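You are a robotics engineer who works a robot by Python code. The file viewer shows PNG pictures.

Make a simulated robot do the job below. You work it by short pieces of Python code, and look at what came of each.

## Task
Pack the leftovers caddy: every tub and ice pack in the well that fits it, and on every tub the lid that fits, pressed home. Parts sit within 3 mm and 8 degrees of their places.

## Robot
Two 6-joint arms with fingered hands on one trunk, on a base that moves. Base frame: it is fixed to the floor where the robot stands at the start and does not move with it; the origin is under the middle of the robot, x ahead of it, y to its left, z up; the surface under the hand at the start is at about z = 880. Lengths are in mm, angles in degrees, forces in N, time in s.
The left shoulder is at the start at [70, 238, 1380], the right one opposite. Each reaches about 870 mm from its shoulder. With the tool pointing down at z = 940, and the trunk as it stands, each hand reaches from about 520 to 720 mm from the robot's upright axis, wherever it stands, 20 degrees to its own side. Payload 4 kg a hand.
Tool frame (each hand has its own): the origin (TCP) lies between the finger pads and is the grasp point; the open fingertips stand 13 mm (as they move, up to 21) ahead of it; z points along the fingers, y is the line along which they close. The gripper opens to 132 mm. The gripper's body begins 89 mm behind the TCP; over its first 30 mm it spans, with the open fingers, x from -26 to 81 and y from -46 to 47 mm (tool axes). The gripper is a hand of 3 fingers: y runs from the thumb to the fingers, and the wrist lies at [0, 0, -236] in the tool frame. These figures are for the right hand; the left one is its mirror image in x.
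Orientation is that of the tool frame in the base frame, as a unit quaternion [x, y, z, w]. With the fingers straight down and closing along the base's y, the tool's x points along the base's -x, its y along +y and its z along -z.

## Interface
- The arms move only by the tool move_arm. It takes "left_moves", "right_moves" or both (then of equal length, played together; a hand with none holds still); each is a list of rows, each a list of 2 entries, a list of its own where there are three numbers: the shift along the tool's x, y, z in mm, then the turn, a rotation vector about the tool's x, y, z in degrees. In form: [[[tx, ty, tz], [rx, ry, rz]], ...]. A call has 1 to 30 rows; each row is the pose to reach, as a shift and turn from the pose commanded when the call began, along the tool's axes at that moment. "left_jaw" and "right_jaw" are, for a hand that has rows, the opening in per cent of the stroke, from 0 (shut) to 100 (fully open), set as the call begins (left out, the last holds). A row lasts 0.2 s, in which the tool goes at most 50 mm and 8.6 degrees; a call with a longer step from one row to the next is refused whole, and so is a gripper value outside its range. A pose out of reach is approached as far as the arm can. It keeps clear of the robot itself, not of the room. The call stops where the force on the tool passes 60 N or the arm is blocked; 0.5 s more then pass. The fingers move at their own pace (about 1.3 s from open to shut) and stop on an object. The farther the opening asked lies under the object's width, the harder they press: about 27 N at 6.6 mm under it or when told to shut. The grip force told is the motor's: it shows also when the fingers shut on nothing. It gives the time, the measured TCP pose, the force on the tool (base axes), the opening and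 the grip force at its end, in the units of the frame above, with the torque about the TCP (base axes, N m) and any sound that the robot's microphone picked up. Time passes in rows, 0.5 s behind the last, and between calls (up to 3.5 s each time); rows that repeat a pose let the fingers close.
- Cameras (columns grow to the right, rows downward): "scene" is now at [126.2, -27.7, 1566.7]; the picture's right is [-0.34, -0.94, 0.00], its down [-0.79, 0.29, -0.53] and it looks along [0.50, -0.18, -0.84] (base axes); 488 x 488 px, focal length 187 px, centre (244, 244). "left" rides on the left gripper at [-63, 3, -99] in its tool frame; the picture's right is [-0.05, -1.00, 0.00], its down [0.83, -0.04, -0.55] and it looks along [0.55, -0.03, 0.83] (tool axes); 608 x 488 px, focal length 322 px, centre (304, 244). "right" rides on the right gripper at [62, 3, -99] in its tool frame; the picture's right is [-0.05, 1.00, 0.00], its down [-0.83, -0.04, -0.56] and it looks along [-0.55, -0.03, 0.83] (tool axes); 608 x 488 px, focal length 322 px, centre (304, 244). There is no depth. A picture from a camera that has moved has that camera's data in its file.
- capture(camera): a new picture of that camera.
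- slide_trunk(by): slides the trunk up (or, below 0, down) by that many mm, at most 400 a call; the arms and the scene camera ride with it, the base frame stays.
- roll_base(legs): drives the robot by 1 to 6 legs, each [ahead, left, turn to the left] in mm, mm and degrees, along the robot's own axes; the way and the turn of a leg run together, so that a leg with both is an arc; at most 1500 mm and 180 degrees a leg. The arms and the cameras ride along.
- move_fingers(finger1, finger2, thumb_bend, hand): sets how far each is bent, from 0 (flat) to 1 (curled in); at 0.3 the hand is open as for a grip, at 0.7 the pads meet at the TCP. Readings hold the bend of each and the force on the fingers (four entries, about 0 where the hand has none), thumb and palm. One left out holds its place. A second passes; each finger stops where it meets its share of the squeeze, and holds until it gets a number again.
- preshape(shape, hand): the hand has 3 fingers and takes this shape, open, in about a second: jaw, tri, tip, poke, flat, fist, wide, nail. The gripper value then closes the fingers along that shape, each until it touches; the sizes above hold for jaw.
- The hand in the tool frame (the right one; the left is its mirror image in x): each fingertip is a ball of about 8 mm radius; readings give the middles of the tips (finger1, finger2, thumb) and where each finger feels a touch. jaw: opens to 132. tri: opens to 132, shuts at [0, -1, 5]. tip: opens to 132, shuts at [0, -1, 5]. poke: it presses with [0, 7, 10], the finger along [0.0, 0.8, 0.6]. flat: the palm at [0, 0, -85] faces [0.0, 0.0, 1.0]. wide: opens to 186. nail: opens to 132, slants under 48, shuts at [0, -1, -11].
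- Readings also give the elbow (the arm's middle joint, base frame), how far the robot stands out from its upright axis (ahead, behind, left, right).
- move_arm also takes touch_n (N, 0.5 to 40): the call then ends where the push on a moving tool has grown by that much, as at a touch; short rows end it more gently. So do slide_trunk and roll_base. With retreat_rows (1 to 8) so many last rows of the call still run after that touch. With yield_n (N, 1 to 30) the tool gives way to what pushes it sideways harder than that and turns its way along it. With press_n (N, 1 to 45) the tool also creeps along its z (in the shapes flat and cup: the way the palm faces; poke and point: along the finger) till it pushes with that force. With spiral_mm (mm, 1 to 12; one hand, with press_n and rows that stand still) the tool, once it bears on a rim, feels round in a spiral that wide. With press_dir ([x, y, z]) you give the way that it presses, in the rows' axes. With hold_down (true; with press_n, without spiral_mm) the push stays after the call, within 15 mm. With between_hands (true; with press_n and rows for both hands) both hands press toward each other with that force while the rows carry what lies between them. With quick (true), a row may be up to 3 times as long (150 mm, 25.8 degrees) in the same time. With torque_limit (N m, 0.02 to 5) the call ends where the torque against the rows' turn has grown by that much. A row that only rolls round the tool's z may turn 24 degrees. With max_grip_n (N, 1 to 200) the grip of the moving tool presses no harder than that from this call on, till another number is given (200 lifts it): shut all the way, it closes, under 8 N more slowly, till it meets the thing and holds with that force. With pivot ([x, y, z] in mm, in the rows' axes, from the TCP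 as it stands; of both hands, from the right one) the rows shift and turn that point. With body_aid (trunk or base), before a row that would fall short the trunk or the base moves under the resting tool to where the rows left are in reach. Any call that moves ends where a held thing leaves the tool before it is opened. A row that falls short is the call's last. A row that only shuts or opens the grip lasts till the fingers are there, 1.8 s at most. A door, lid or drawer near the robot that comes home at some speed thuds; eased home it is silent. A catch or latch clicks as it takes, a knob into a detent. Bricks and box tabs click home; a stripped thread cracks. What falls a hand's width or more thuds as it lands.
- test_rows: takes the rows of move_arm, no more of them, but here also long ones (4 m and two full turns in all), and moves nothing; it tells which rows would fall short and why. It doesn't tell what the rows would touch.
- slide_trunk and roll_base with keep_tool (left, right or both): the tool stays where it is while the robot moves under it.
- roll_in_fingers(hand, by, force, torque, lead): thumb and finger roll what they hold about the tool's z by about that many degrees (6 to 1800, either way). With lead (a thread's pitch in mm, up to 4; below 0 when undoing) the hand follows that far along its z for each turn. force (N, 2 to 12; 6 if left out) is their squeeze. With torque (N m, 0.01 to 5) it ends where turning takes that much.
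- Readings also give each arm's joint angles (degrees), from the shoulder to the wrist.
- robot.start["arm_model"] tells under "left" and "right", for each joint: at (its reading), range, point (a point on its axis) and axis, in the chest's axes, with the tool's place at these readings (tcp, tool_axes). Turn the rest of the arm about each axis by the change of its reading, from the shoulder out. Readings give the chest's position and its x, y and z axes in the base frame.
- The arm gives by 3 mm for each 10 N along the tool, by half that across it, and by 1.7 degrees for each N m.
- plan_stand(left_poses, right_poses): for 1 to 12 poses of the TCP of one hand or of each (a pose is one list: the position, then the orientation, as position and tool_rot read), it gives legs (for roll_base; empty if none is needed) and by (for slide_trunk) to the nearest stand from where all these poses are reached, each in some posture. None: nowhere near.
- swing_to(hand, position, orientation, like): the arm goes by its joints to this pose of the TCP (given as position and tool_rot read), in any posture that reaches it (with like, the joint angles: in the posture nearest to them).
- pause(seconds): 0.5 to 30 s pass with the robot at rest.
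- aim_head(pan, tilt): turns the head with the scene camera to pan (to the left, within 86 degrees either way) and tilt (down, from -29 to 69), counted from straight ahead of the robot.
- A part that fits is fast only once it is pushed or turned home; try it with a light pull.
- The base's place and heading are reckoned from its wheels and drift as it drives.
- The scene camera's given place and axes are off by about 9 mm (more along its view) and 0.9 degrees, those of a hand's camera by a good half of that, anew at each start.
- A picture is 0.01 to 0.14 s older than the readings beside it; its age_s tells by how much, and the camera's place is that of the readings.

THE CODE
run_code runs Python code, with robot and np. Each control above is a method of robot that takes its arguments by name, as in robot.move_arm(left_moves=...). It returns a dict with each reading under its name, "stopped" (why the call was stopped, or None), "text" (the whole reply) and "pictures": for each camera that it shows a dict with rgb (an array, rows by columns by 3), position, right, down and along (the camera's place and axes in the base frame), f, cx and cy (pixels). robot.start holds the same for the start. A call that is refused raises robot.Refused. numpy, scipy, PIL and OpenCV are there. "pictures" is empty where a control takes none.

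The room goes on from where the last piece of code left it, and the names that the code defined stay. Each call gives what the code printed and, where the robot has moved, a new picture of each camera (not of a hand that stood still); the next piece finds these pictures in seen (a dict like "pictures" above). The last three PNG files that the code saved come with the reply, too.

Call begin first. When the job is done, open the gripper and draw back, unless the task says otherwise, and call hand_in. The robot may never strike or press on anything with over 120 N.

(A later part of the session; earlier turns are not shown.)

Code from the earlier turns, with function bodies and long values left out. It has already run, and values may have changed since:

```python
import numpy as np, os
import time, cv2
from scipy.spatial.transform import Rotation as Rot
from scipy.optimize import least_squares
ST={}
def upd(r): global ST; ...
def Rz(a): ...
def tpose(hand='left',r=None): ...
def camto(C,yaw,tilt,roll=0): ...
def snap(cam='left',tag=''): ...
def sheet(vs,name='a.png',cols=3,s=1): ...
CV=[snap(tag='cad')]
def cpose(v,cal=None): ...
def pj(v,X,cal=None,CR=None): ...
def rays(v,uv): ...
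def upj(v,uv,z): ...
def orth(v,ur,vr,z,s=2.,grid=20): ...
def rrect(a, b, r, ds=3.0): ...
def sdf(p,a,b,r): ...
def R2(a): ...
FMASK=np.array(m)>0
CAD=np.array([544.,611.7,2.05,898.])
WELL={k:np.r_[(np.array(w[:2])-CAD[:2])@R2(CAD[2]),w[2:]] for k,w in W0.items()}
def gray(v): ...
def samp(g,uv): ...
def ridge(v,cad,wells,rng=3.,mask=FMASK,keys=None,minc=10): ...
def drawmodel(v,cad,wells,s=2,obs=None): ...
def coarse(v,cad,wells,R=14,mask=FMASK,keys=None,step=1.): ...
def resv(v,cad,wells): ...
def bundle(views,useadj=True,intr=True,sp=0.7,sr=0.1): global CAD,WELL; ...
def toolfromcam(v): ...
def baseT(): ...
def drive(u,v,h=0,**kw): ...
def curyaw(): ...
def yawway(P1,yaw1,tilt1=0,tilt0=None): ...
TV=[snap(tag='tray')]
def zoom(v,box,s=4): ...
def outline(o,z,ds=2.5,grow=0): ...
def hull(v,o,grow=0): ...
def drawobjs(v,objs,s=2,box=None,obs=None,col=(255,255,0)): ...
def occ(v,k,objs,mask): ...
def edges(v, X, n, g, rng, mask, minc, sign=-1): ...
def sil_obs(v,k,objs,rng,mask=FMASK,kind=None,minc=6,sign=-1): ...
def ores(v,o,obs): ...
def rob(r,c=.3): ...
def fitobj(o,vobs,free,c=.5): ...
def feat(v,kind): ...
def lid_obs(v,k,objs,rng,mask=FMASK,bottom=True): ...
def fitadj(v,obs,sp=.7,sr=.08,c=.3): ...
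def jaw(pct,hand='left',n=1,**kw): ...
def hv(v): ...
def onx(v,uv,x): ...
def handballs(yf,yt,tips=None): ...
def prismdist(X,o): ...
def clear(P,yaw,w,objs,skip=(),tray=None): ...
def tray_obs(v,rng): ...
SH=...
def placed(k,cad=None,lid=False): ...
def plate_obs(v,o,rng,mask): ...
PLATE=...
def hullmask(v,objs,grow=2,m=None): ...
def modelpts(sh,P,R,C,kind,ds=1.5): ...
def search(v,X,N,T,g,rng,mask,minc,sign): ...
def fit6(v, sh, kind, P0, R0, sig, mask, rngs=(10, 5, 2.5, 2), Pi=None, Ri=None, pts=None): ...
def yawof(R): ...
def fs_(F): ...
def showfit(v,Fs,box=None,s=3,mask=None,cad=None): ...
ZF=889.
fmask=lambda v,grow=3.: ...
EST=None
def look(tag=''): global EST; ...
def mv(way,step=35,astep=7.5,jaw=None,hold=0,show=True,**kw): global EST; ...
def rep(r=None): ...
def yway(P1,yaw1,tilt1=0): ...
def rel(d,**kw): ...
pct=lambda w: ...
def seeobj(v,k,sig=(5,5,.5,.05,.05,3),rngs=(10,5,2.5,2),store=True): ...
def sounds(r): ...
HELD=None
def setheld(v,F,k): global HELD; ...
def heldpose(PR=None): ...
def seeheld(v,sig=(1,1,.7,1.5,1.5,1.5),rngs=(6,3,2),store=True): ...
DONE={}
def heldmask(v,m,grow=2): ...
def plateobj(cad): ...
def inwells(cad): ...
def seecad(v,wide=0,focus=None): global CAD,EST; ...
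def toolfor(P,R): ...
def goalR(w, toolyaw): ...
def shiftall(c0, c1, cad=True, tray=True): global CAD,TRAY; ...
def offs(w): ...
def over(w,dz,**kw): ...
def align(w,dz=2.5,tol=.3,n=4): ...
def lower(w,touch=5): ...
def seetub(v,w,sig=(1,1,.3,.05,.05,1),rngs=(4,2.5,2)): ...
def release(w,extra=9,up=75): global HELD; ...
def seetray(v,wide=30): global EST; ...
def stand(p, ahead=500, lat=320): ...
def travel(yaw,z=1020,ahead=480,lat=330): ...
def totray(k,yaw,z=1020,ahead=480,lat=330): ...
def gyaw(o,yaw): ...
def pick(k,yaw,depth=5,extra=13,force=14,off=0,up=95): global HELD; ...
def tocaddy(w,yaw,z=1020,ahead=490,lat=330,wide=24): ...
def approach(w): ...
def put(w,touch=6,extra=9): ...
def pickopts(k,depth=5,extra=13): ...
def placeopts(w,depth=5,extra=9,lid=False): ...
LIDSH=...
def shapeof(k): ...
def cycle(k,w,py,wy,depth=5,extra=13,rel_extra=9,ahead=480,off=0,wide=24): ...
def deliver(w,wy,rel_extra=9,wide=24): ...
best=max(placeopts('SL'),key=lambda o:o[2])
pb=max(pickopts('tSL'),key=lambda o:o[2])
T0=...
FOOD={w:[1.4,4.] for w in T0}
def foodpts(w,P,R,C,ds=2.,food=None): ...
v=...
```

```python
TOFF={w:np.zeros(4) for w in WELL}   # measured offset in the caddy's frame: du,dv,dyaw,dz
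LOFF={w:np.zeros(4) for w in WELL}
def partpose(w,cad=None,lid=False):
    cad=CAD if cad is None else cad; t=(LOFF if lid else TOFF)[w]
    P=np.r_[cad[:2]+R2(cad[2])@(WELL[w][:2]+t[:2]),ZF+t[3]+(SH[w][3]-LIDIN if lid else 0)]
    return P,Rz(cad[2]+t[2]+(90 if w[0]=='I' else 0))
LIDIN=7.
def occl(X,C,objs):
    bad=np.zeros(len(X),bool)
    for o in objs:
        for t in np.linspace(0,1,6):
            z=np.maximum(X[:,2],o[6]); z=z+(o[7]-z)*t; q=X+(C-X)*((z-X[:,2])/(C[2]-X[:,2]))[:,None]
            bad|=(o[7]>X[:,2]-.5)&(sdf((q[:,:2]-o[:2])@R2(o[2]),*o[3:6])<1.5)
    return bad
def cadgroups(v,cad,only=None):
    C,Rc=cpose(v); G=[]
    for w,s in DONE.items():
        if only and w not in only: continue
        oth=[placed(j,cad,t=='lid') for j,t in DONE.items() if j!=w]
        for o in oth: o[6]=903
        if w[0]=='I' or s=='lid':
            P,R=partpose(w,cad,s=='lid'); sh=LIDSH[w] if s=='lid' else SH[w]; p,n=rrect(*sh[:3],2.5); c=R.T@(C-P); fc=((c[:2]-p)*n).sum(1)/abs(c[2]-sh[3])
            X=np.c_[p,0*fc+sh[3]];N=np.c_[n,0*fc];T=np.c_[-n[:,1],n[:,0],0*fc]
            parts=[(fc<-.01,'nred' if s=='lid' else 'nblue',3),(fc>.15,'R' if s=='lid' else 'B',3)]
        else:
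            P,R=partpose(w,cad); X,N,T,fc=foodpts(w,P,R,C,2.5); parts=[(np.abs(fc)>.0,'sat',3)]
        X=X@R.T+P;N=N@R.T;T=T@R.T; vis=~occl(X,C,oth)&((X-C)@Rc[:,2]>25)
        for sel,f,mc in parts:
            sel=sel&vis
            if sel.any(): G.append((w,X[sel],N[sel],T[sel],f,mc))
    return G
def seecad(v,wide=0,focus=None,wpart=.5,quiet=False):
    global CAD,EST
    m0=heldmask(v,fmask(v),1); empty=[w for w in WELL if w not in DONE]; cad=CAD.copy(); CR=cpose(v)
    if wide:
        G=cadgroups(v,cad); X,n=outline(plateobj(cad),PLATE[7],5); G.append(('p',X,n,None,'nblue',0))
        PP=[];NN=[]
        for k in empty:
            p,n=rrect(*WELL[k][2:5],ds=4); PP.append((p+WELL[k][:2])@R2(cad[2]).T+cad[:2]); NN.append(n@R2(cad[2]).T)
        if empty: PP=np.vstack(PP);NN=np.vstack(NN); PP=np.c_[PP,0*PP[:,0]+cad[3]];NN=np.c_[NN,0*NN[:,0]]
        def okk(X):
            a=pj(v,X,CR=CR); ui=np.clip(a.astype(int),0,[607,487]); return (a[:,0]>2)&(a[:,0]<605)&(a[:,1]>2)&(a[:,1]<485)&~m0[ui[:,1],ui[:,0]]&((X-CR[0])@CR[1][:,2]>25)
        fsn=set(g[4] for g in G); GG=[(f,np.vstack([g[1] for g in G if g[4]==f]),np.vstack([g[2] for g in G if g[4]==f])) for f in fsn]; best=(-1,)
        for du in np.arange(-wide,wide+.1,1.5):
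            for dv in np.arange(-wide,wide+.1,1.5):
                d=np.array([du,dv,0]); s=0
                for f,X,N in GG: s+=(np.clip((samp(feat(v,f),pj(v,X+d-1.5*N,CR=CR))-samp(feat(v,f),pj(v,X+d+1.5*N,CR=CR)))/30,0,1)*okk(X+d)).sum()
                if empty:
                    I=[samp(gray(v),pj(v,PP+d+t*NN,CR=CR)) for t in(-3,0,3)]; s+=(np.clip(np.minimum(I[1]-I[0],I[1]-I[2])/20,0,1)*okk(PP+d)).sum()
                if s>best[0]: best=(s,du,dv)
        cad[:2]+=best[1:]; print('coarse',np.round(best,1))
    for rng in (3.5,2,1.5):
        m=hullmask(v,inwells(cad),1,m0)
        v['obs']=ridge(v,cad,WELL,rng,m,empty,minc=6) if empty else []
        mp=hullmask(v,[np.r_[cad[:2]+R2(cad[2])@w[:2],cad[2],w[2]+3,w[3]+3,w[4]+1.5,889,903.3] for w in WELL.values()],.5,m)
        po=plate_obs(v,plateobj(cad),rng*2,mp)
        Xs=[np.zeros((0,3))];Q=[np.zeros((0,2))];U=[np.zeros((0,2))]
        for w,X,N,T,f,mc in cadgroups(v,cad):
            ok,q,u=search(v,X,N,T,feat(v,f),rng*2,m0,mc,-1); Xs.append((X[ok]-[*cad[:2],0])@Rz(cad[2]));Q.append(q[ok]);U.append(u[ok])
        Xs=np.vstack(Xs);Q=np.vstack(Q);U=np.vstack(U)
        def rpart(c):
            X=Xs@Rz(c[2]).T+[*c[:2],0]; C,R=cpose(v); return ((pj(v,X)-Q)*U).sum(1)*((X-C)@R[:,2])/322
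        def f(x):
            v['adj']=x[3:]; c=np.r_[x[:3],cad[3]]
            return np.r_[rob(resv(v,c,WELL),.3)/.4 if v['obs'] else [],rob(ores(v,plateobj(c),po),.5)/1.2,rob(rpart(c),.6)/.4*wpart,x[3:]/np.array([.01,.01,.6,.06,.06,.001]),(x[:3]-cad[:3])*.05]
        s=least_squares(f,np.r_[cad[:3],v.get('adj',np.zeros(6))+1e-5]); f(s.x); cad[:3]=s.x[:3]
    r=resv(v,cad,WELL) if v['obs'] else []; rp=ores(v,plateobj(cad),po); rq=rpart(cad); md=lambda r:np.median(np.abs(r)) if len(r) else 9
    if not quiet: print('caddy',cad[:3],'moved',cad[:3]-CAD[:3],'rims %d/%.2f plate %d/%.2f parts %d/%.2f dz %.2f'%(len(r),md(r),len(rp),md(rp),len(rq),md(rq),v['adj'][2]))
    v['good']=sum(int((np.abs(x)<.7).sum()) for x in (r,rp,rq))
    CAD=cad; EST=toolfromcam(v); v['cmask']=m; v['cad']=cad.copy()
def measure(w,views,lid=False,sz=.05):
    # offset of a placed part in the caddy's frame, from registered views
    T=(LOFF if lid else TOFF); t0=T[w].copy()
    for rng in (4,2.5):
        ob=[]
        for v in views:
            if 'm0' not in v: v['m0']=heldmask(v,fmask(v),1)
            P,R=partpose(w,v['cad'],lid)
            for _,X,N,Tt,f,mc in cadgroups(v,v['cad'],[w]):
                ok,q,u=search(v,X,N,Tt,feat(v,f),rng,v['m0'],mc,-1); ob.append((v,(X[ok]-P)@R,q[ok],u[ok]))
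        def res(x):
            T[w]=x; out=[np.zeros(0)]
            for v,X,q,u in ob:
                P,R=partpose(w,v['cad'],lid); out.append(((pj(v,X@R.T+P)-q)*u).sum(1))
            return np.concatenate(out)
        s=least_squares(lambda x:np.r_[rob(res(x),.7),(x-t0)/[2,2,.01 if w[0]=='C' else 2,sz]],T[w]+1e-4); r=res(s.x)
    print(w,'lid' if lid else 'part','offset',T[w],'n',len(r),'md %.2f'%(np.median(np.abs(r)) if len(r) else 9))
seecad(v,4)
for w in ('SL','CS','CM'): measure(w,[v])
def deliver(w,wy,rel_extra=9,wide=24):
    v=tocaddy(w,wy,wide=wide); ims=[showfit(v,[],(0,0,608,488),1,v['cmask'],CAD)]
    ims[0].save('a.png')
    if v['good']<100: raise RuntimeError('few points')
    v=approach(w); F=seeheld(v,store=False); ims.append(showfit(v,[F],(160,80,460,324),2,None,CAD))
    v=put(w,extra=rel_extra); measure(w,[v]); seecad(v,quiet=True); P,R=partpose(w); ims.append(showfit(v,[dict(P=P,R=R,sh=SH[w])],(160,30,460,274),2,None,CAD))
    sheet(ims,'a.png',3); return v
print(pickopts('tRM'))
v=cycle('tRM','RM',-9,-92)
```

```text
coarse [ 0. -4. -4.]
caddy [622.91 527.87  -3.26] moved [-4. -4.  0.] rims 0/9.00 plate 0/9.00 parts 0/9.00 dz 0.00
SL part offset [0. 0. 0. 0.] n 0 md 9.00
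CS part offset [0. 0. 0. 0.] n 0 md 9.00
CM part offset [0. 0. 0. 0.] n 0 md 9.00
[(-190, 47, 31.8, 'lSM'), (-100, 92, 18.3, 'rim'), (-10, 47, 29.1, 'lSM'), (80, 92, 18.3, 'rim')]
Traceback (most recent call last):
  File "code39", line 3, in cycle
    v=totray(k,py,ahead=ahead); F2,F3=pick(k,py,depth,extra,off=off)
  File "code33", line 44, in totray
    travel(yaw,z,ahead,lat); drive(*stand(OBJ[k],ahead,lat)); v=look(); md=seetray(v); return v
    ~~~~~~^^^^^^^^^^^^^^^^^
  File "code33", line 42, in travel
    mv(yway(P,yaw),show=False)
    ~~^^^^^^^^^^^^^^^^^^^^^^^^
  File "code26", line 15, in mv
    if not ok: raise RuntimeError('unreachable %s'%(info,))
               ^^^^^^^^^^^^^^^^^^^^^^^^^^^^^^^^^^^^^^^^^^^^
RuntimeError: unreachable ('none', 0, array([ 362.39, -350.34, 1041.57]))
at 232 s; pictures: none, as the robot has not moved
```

```python
CAD[:2]+=4
_mv=mv
def mv(way,*a,**kw):
    P,R=tpose()
    if np.linalg.norm(P-EST[0])>7 or np.degrees(Rot.from_matrix(R.T@EST[1]).magnitude())>2: raise RuntimeError('EST stale %s %s'%(P,EST[0]))
    return _mv(way,*a,**kw)
v=look(); seecad(v,6)
for w in ('SL','CS','CM'): measure(w,[v])
v=cycle('tRM','RM',-9,-92)
```

```text
coarse [328.7   0.    0. ]
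caddy [627.19 531.63  -3.35] moved [ 0.27 -0.24 -0.1 ] rims 145/0.10 plate 59/0.30 parts 165/0.39 dz 0.60
SL part offset [ 0.41  0.02  0.02 -0.01] n 80 md 0.17
CS part offset [-0.39 -1.33  0.    0.  ] n 52 md 0.19
CM part offset [ 0.54 -0.23 -0.   -0.  ] n 33 md 0.08
base [ -55.22 -558.37   -5.8 ] 
coarse [140.6   8.   -6. ]
tray moved [ 6.64 -6.78 -0.45] n 164 md 0.25
tRM P [ 456.36 -268.66  884.36] yaw 79.37 tilt [-0. -0.] n 209 inl 207 md 0.26 dx [-0.67  2.63  0.36  0.   -0.    0.17]
clearance (28.3, 'lSM') opening 55.6
tRM P [ 456.78 -271.11  884.2 ] yaw 79.40 tilt [-0.  0.] n 173 inl 168 md 0.20 dx [ 0.42 -2.45  0.2  -0.   -0.    0.03]
t 242.7 Pt [ 455.52 -270.34  923.9 ] yaw -10.4 F [ 0.2 -0.  -0.2] T [-0.01 -0.    0.03] grip 43.2 13.8 [6.5, 6.2, 0.0, 0.0, 12.7] q [ 11.  15.  79.  15. -90.  83.] 
[[-11.3, 24.2, 5.3], [11.1, 24.0, 5.3], [0.5, -22.9, 3.9]]
tRM P [ 455.03 -271.59  884.21] yaw 79.36 tilt [-0.01  0.03] n 127 inl 127 md 0.20 dx [-1.76 -0.45  0.21 -0.03 -0.01 -0.04]
  held: p [-0.63 -0.65 39.08] tilt [-0.01 -0.29] yaw 89.65
t 244.9 Pt [ 456.16 -270.05 1018.4 ] yaw -10.4 F [-0.2 -0.2 -1.6] T [0.03 0.   0.01] grip 43.2 13.7 [6.5, 6.3, 0.0, 0.1, 12.7] q [  12.   18.   94.   19. -106.   87.] 
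[-0.24, 0.38, -1.45]
in hand P [ 457.17 -272.06  979.53] yaw 79.18 tilt [0.08 0.2 ] n 95 inl 86 md 0.33 dx [-0.19  0.01  0.43 -0.27  0.02 -0.17] sd [0.29 0.2  0.33 0.46 0.47 0.33]
base [ 44.32 191.63  -6.4 ] 
coarse [256.7   7.5  -7.5]
caddy [648.74 515.18  -4.23] moved [ 8.51 -8.33 -0.43] rims 144/0.09 plate 22/0.08 parts 115/0.17 dz -0.13
caddy [649.05 515.4   -4.29] moved [ 0.31  0.22 -0.06] rims 86/0.10 plate 29/0.36 parts 140/0.35 dz -0.23
offset of part from well [-0.36  0.78] z over rim 4.58 rot [ 0.12 -0.09  0.15]
caddy [648.43 514.42  -4.39] moved [-0.62 -0.98 -0.1 ] rims 85/0.11 plate 32/0.42 parts 143/0.33 dz 1.72
offset of part from well [ 0.22 -0.44] z over rim 2.14 rot [-0.33  0.01  0.19]
caddy [649.16 513.98  -4.29] moved [ 0.74 -0.44  0.1 ] rims 86/0.11 plate 31/0.47 parts 143/0.33 dz 0.40
offset of part from well [0.24 0.62] z over rim 2.79 rot [ 0.28  0.02 -0.33]
caddy [649.17 514.91  -4.31] moved [ 0.01  0.93 -0.01] rims 85/0.10 plate 29/0.52 parts 141/0.36 dz 0.38
offset of part from well [-0.81 -0.54] z over rim 2.58 rot [-0.25  0.2   0.22]
caddy [650.04 515.51  -4.33] moved [ 0.87  0.61 -0.03] rims 87/0.10 plate 30/0.51 parts 144/0.37 dz -0.74
offset of part from well [0.69 0.56] z over rim 2.29 rot [ 0.32 -0.36 -0.32]
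in hand P [568.39 453.27 906.27] yaw -4.77 tilt [-0.14 -0.18] n 143 inl 141 md 0.20 dx [ 0.05 -0.12  0.63 -0.13  0.22 -0.12] sd [0.09 0.19 0.23 0.32 0.37 0.14]
t 259.3 Pt [566.23 453.   936.8 ] yaw -94.2 F [-0.3 -1.9  1. ] T [-0.    0.01  0.06] grip 43.2 14.3 [5.9, 7.1, 0.0, 0.0, 13.9] q [ 13.  11.  80.  11. -93.  -0.] STOP: stopped in row 8 (left hand): the force on the tool changed by as much as was asked; the commanded pose now lies on the row's line, as far along as the tool got
caddy [650.17 515.42  -4.34] moved [ 0.13 -0.09 -0.  ] rims 81/0.11 plate 34/0.41 parts 147/0.39 dz 0.28
offset of part from well [ 0.69 -0.78] z over rim -6.23 rot [ 0.28 -0.38 -0.22]
in hand P [568.63 453.73 898.22] yaw -4.37 tilt [-0.86 -3.53] n 150 inl 147 md 0.22 dx [-0.38 -0.89  1.01  3.26 -0.49  0.21] sd [0.1  0.19 0.23 0.32 0.41 0.15]
Traceback (most recent call last):
  File "code43", line 10, in <module>
    v=cycle('tRM','RM',-9,-92)
  File "code39", line 5, in cycle
    return deliver(w,wy,rel_extra,wide)
  File "code42", line 96, in deliver
    v=put(w,extra=rel_extra); measure(w,[v]); seecad(v,quiet=True); P,R=partpose(w); ims.append(showfit(v,[dict(P=P,R=R,sh=SH[w])],(160,30,460,274),2,None,CAD))
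  File "code36", line 5, in put
    F=seeheld(v,store=False); showfit(v,[F],(170,30,470,380),3,None,CAD).save('a.png'); raise RuntimeError('not down')
                                                                                        ^^^^^^^^^^^^^^^^^^^^^^^^^^^^^^
RuntimeError: not down
at 259 s; pictures: scene, right, left, a.png
```

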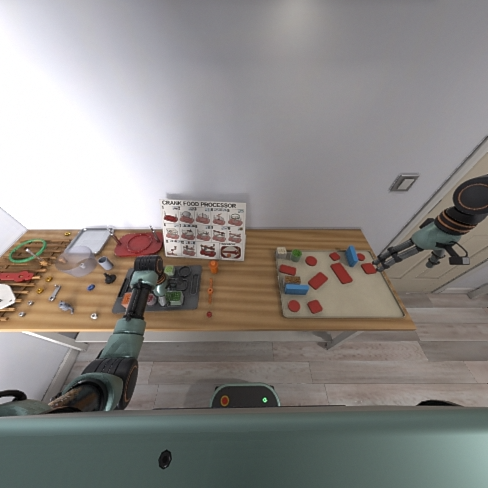

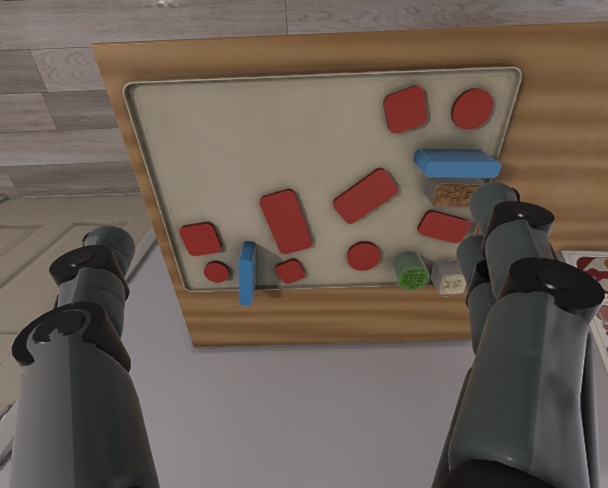

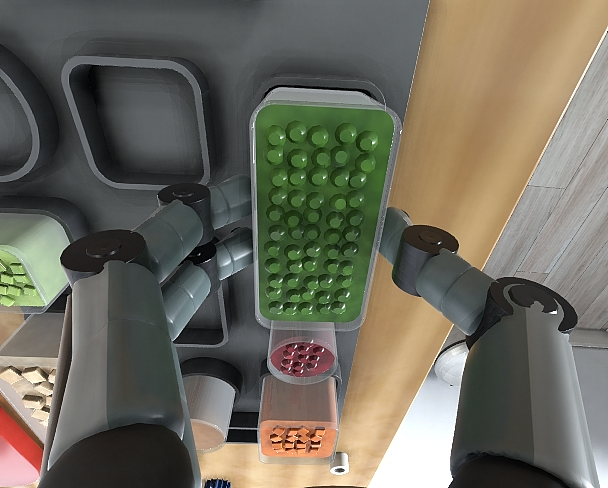

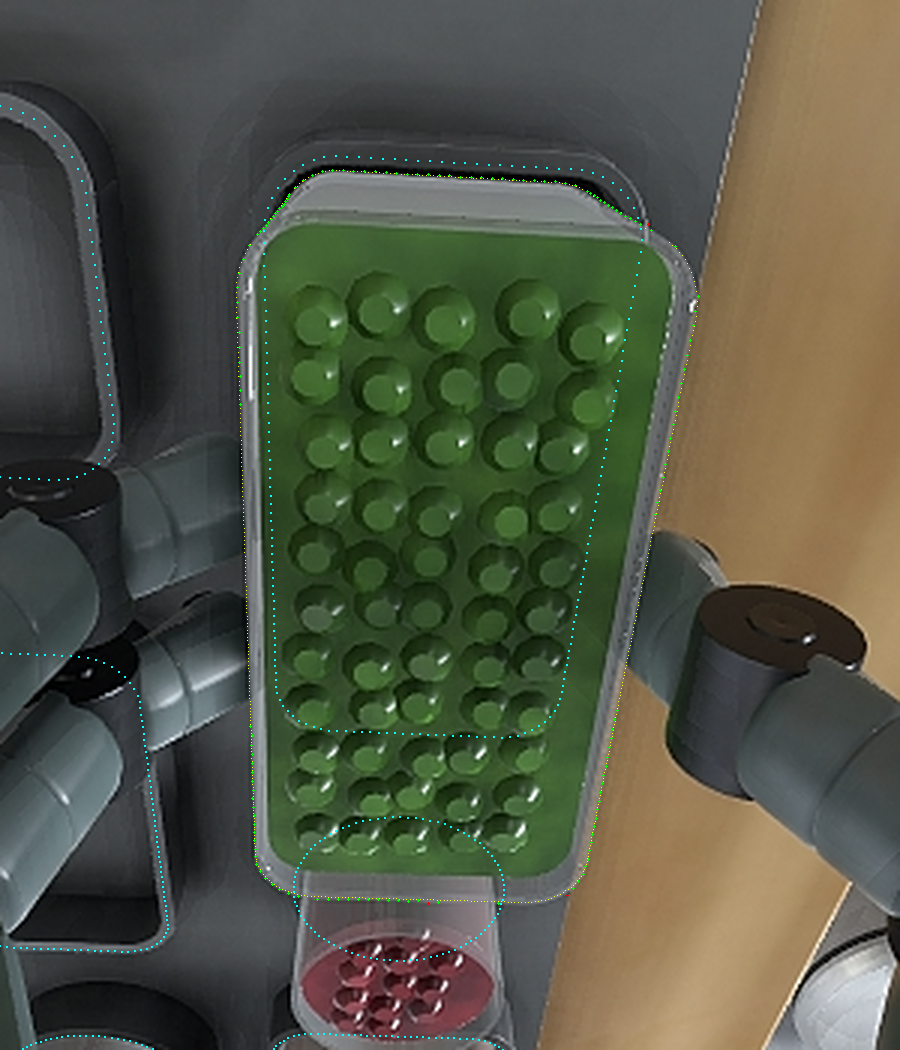

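```python
rel([0,0,16],step=4,hold=2,max_grip_n=22,jaw=0)
v=look(); seecad(v); F=seeheld(v,sig=(2,2,1.5,5,5,2),rngs=(10,6,3,2)); F=seeheld(v,sig=(2,2,1.5,5,5,2),rngs=(3,2))
over('RM',6,hold=2,show=False)
# how does the pose scatter from call to call?
E=[]
for i in range(6):
    rel([0,0,0] if i<3 else [0,0,1 if i%2 else -1],hold=1,show=False); v=look(); seecad(v,quiet=True); d,e=offs('RM'); E.append(np.r_[d,e])
print(np.mean(E,0),np.std(E,0))
F=seeheld(v,store=False); showfit(v,[F],(170,30,470,380),2,None,CAD).save('a.png')
```

```text
t 260.6 Pt [566.66 454.95 951.3 ] yaw -94.3 F [ 0.5  0.2 -1.8] T [0.   0.   0.02] grip 42.2 22.4 [10.0, 9.6, 0.0, 0.0, 19.6] q [ 13.  12.  82.  11. -95.   0.] 
caddy [649.18 514.63  -4.33] moved [-0.99 -0.79  0.01] rims 90/0.09 plate 29/0.40 parts 141/0.33 dz -0.31
in hand P [567.51 453.3  913.08] yaw -4.73 tilt [-0.13 -1.27] n 148 inl 147 md 0.24 dx [-0.1  -0.38  0.89  1.05  0.2  -0.09] sd [0.1  0.19 0.22 0.32 0.41 0.14]
  held: p [-0.21 -0.93 38.18] tilt [-1.04 -0.01] yaw 89.55
in hand P [567.51 453.3  913.1 ] yaw -4.74 tilt [-0.14 -1.27] n 149 inl 148 md 0.24 dx [ 0.   -0.    0.03 -0.   -0.   -0.  ] sd [0.1  0.19 0.22 0.32 0.41 0.14]
  held: p [-0.21 -0.93 38.15] tilt [-1.04 -0.02] yaw 89.55
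offset of part from well [-0.25  0.02] z over rim 5.50 rot [-0.24  0.08  0.29]
offset of part from well [-0.3  -0.15] z over rim 5.48 rot [-0.23  0.08  0.29]
offset of part from well [-0.34 -0.17] z over rim 5.46 rot [-0.23  0.08  0.28]
offset of part from well [-0.03 -0.62] z over rim 6.14 rot [-0.13  0.07  0.36]
offset of part from well [-0.01  0.02] z over rim 5.36 rot [-0.21  0.18  0.34]
offset of part from well [ 0.04 -0.53] z over rim 6.00 rot [-0.19  0.09  0.3 ]
[-0.15 -0.24 -0.21  0.1   0.31] [0.15 0.25 0.04 0.04 0.03]
in hand P [567.53 451.65 909.24] yaw -3.96 tilt [0.03 0.15] n 141 inl 138 md 0.22 dx [-0.06 -0.   -0.1   0.04 -0.06  0.02] sd [0.1  0.21 0.23 0.35 0.4  0.14]
at 265 s; pictures: scene, left, a.png
```

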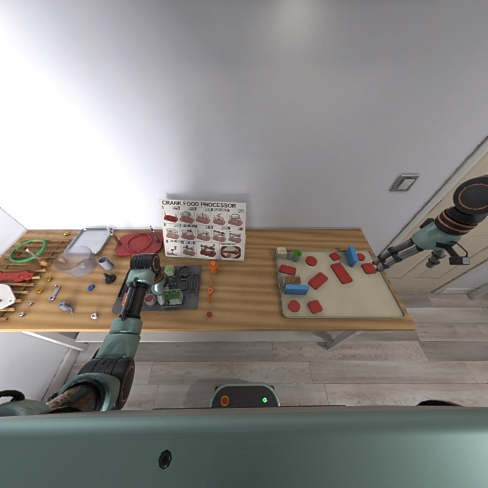

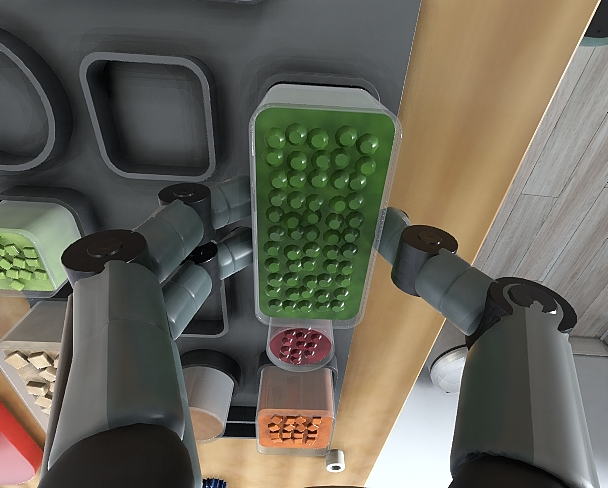

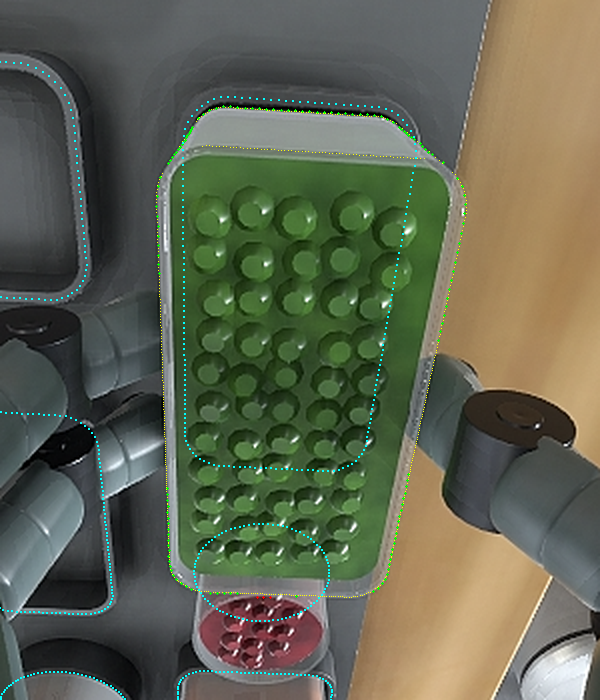

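```python
def align(w,dz=2.5,tol=.3,n=5,rise=12):
    g=1.
    for i in range(n):
        Pt,Rt=toolfor(np.r_[placed(w)[:2],CAD[3]+dz],goalR(w,curyaw())); P0,R0=EST
        if i>0:
            g=.8; Pt=P0+(Pt-P0)*g; Rt=R0@Rot.from_rotvec(Rot.from_matrix(R0.T@Rt).as_rotvec()*.6).as_matrix()
        mv([(Pt+[0,0,rise],Rt),(Pt+[0,0,rise],Rt),(Pt,Rt)],step=6,hold=2,show=False); v=look(); seecad(v,quiet=True); d,e=offs(w)
        L=max(HELD['sh'][:2])/2 if HELD['sh'][2]<50 else 0
        if np.abs(d).max()+np.radians(abs(e[2]))*L*.6<tol and np.abs(e[:2]).max()<.5: break
    return v
def approach(w):
    over(w,50,show=False); over(w,20,show=False); over(w,5,hold=2,step=8,show=False)
    v=look(); seecad(v); offs(w); return align(w,tol=.33)
w='RM'; v=align(w)
v=put(w,touch=4); measure(w,[v])
```

```text
offset of part from well [0.78 0.08] z over rim 3.07 rot [-0.16  0.11 -0.21]
offset of part from well [-0.24  0.32] z over rim 2.60 rot [ 0.37  0.21 -0.18]
offset of part from well [-0.54 -0.13] z over rim 2.07 rot [-0.1  -0.18  0.37]
offset of part from well [0.3  0.19] z over rim 2.67 rot [-0.14 -0.17 -0.22]
offset of part from well [-0.02 -0.27] z over rim 2.22 rot [-0.06 -0.11 -0.15]
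t 274.7 Pt [567.23 454.66 926.9 ] yaw -94.2 F [0.3 1.8 1. ] T [ 0.01  0.02 -0.02] grip 42.2 22.3 [10.0, 10.2, 0.0, 0.0, 20.4] q [ 13.  12.  78.  13. -91.  -0.] 
caddy [649.83 515.2   -4.45] moved [ 0.61 -1.19 -0.08] rims 69/0.11 plate 36/0.33 parts 134/0.38 dz -0.01
offset of part from well [0.74 0.11] z over rim -14.95 rot [-0.02 -0.16 -0.08]
t 276.1 Pt [566.16 454.84 926.1 ] yaw -94.2 F [-0.3 -0.7  0. ] T [ 0.02 -0.04  0.02] grip 54.9 0.0 [0.0, 0.0, 0.0, 0.0, 0.1] q [ 13.  12.  78.  13. -91.  -0.] 
t 278.3 Pt [ 565.35  454.69 1001.1 ] yaw -94.0 F [-0.6 -0.9  0.5] T [-0.01 -0.02 -0.01] grip 90.0 0.1 [0.0, 0.0, 0.1, 0.1, 0.0] q [  13.   14.   90.   15. -104.    2.] 
caddy [649.86 515.28  -4.13] moved [0.03 0.08 0.32] rims 159/0.09 plate 78/0.21 parts 290/0.22 dz 0.34
RM part offset [ 0.13 -0.24 -0.33 -0.  ] n 104 md 0.11
at 278 s; pictures: scene, left, a.png
```

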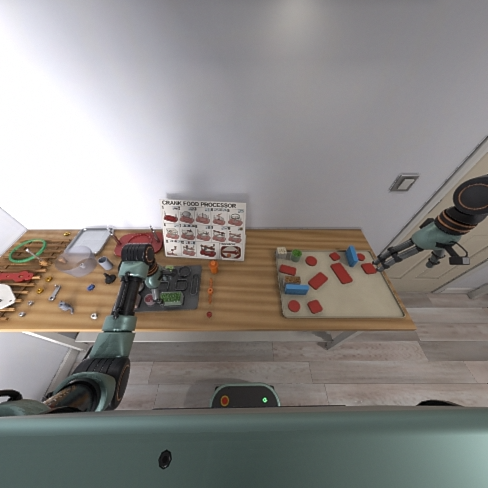

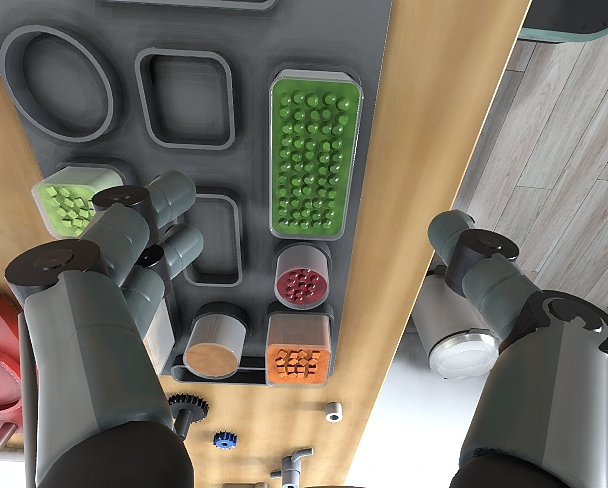

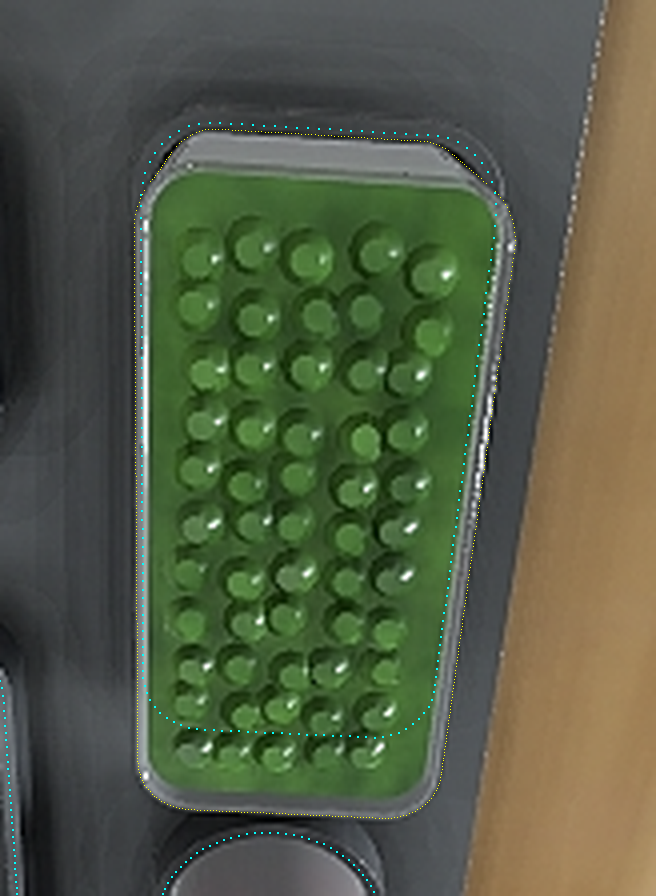

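```python
sift=cv2.SIFT_create(); a,b=CV[0],CV[1]
ka,da=sift.detectAndCompute(a['rgb'],None); kb,db=sift.detectAndCompute(b['rgb'],None); pts=[]
def tri(vs,uvs):
    A=np.zeros((3,3));B=np.zeros(3)
    for v_,uv in zip(vs,uvs):
        C,d=rays(v_,np.array(uv)); d=d/np.linalg.norm(d); M=np.eye(3)-np.outer(d,d); A+=M;B+=M@C
    X=np.linalg.solve(A,B); return X,max(np.linalg.norm(pj(v_,X)-uv) for v_,uv in zip(vs,uvs))
for m1,m2 in cv2.BFMatcher().knnMatch(da,db,k=2):
    if m1.distance<.75*m2.distance:
        X,e=tri([a,b],[ka[m1.queryIdx].pt,kb[m1.trainIdx].pt])
        if e<.6 and X[0]>690 and X[1]<620: pts.append(X)
pts=np.array(pts); co=np.linalg.lstsq(np.c_[np.ones(len(pts)),pts[:,1]-450,pts[:,2]-880],pts[:,0],rcond=None)[0]; print(len(pts),'card u = %.0f + %.3f (v-450) + %.3f (z-880)'%tuple(co),pts[:,2].max())
def trunk(by):
    r=upd(robot.slide_trunk(by=float(by))); look()
def farpick(k,yaw,**kw):
    v=totray(k,yaw,lat=290); b=baseT()
    mv(yway(np.r_[b[:2]+R2(b[2])@[560,290],1050],yaw),show=False); trunk(-50)
    v=look(); seetray(v,0)
    F2,F3=pick(k,yaw,up=80,**kw)
    b=baseT(); mv([(np.r_[b[:2]+R2(b[2])@[560,290],1000],EST[1])],show=False); trunk(50); print(ST['trunk travel left (down, up)'])
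    return F2,F3
print(pickopts('tSM'),placeopts('SM'))
F2,F3=farpick('tSM',-93,force=18)
```

```text
38 card u = 703 + 0.094 (v-450) + 0.529 (z-880) 958.8984028636274
[(-184, 47, -5.6, 'tCL'), (-94, 47, 18.3, 'rim'), (-4, 47, 3.4, 'tCL')] [(-184, 47, 36.7, 'RM'), (-94, 47, 3.7, 'RM'), (-4, 47, 26.4, 'RM')]
base [ 146.02 -335.12   -6.4 ] 
coarse [238.4   2.   10. ]
tray moved [ 2.38  9.3  -0.08] n 242 md 0.34
tray moved [-0.43  0.13  0.01] n 147 md 0.29
tSM P [766.32 -98.45 883.86] yaw -4.40 tilt [-0.  0.] n 151 inl 150 md 0.17 dx [-1.27 -1.06 -0.14 -0.   -0.   -0.03]
clearance (18.3, 'rim') opening 56.8
tSM P [767.21 -98.49 884.39] yaw -4.38 tilt [0. 0.] n 141 inl 139 md 0.24 dx [ 0.89 -0.03  0.39 -0.    0.    0.03]
t 289.7 Pt [766.52 -96.96 923.4 ] yaw -94.6 F [ 0.6 -0.4  0.4] T [-0.01  0.02 -0.01] grip 41.8 18.2 [8.0, 8.7, 0.0, 0.1, 16.9] q [ 33.   7.  57.   6. -90.  -2.] 
[[-11.9, 23.9, 5.2], [11.3, 23.3, 5.2], [0.0, -23.2, 4.5]]
tSM P [767.5  -98.02 885.15] yaw -4.71 tilt [0.04 0.04] n 104 inl 104 md 0.24 dx [ 0.33  0.5   1.15 -0.04  0.04 -0.33]
  held: p [-0.02 -0.53 39.2 ] tilt [0.36 0.01] yaw 89.82
t 291.5 Pt [ 766.7   -95.89 1004.  ] yaw -94.6 F [ 0.2 -0.9 -0.8] T [ 0.01  0.02 -0.01] grip 41.8 18.3 [8.3, 8.8, 0.0, 0.1, 17.1] q [  34.    8.   70.    7. -104.   -1.] 
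[-0.15, -0.25, -0.7]
in hand P [768.19 -97.59 963.63] yaw -4.48 tilt [ 0.31 -0.35] n 104 inl 104 md 0.13 dx [ 0.18 -0.05 -0.14  0.38  0.39  0.17] sd [0.23 0.45 0.29 0.67 0.48 0.54]
[-933.0, 7.0]
at 294 s; pictures: scene, right, left, a.png
```

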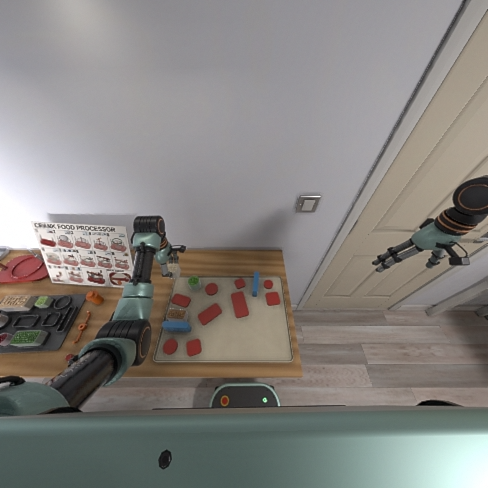

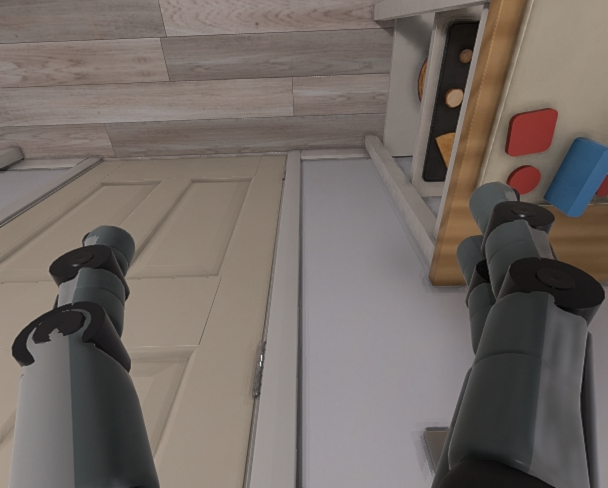

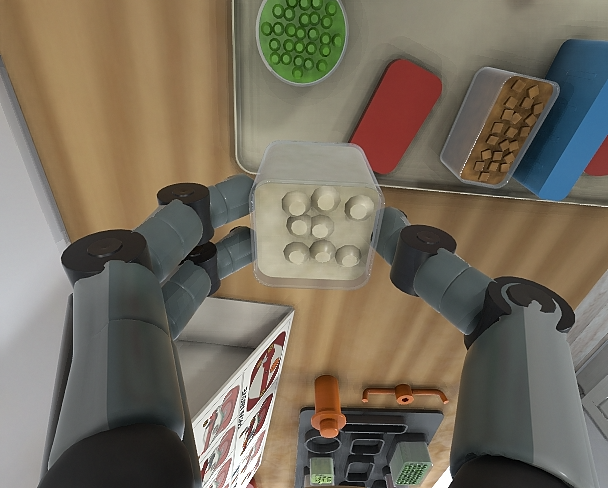

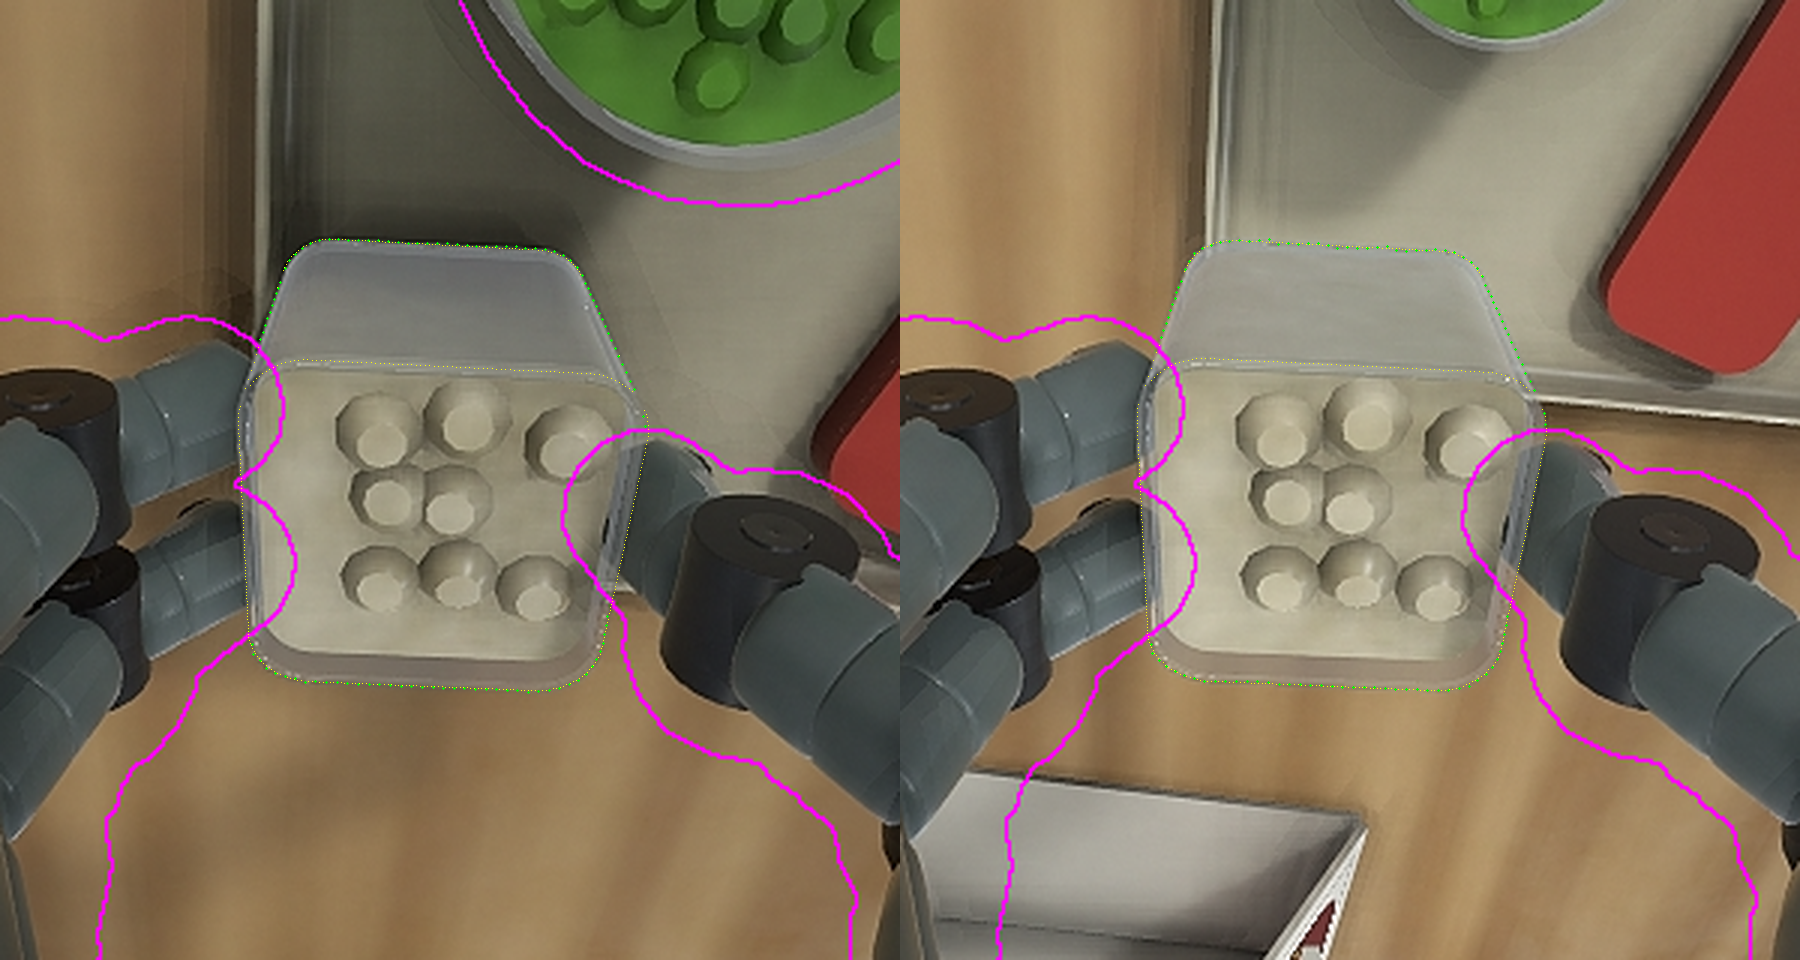

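```python
def tocaddy(w,yaw,z=1035,ahead=490,lat=330,wide=24):
    travel(yaw,z,ahead,lat); drive(*stand(placed(w),ahead,lat)); v=look(); c0=CAD.copy(); seecad(v,wide); shiftall(c0[:3],CAD[:3],cad=False); return v
put.__defaults__=(4,9)
v=deliver('SM',-5)
```

```text
base [124.29 158.19  -6.7 ] 
coarse [309.2   4.5 -15. ]
caddy [656.53 510.22  -4.55] moved [  3.92 -14.48  -0.34] rims 198/0.09 plate 13/0.28 parts 126/0.22 dz -0.38
caddy [656.94 510.86  -4.59] moved [ 0.4   0.64 -0.04] rims 100/0.07 plate 21/0.46 parts 87/0.18 dz 1.00
offset of part from well [-0.   -1.12] z over rim 5.19 rot [-0.04 -0.05  0.13]
offset of part from well [-0.42 -0.14] z over rim 3.16 rot [-0.04 -0.04 -0.39]
offset of part from well [0.74 0.4 ] z over rim 3.10 rot [0.04 0.09 0.13]
offset of part from well [-0.26 -0.75] z over rim 2.30 rot [-0.01  0.01  0.13]
offset of part from well [ 0.1  -0.37] z over rim 2.46 rot [-0.01  0.01  0.13]
offset of part from well [0.29 1.04] z over rim 2.65 rot [ 0.1   0.07 -0.12]
in hand P [646.33 418.79 906.49] yaw 85.47 tilt [-0.75  0.25] n 89 inl 89 md 0.16 dx [-0.04 -0.05  0.5  -0.36 -0.82  0.2 ] sd [0.48 0.25 0.3  0.52 0.7  0.6 ]
t 312.8 Pt [645.47 419.22 927.3 ] yaw -4.6 F [-1.6  0.2  3.7] T [ 0.02 -0.    0.01] grip 41.8 18.2 [9.6, 8.9, 0.0, 0.0, 18.2] q [ 14.  12.  77.  11. -91.  90.] 
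caddy [657.57 510.98  -4.53] moved [ 1.84 -1.02  0.08] rims 78/0.09 plate 23/0.50 parts 86/0.25 dz 1.27
offset of part from well [-0.08  0.67] z over rim -14.97 rot [ 0.25 -0.   -0.11]
t 314.2 Pt [646.46 419.23 925.8 ] yaw -4.6 F [ 0.2 -0.2  0.1] T [ 0.    0.02 -0.02] grip 54.1 0.1 [0.0, 0.0, 0.0, 0.1, 0.0] q [ 14.  12.  77.  11. -91.  90.] 
t 316.4 Pt [ 646.8   418.72 1000.2 ] yaw -4.6 F [-0.5  0.4 -0.4] T [-0.01 -0.   -0.01] grip 90.2 0.0 [0.1, 0.1, 0.1, 0.0, 0.0] q [  14.   14.   90.   14. -104.   92.] 
caddy [656.79 511.39  -4.53] moved [-0.79  0.41  0.  ] rims 165/0.08 plate 34/0.32 parts 212/0.28 dz 0.13
SM part offset [ 0.23  0.46  0.17 -0.01] n 68 md 0.32
at 316 s; pictures: scene, right, left, a.png
```

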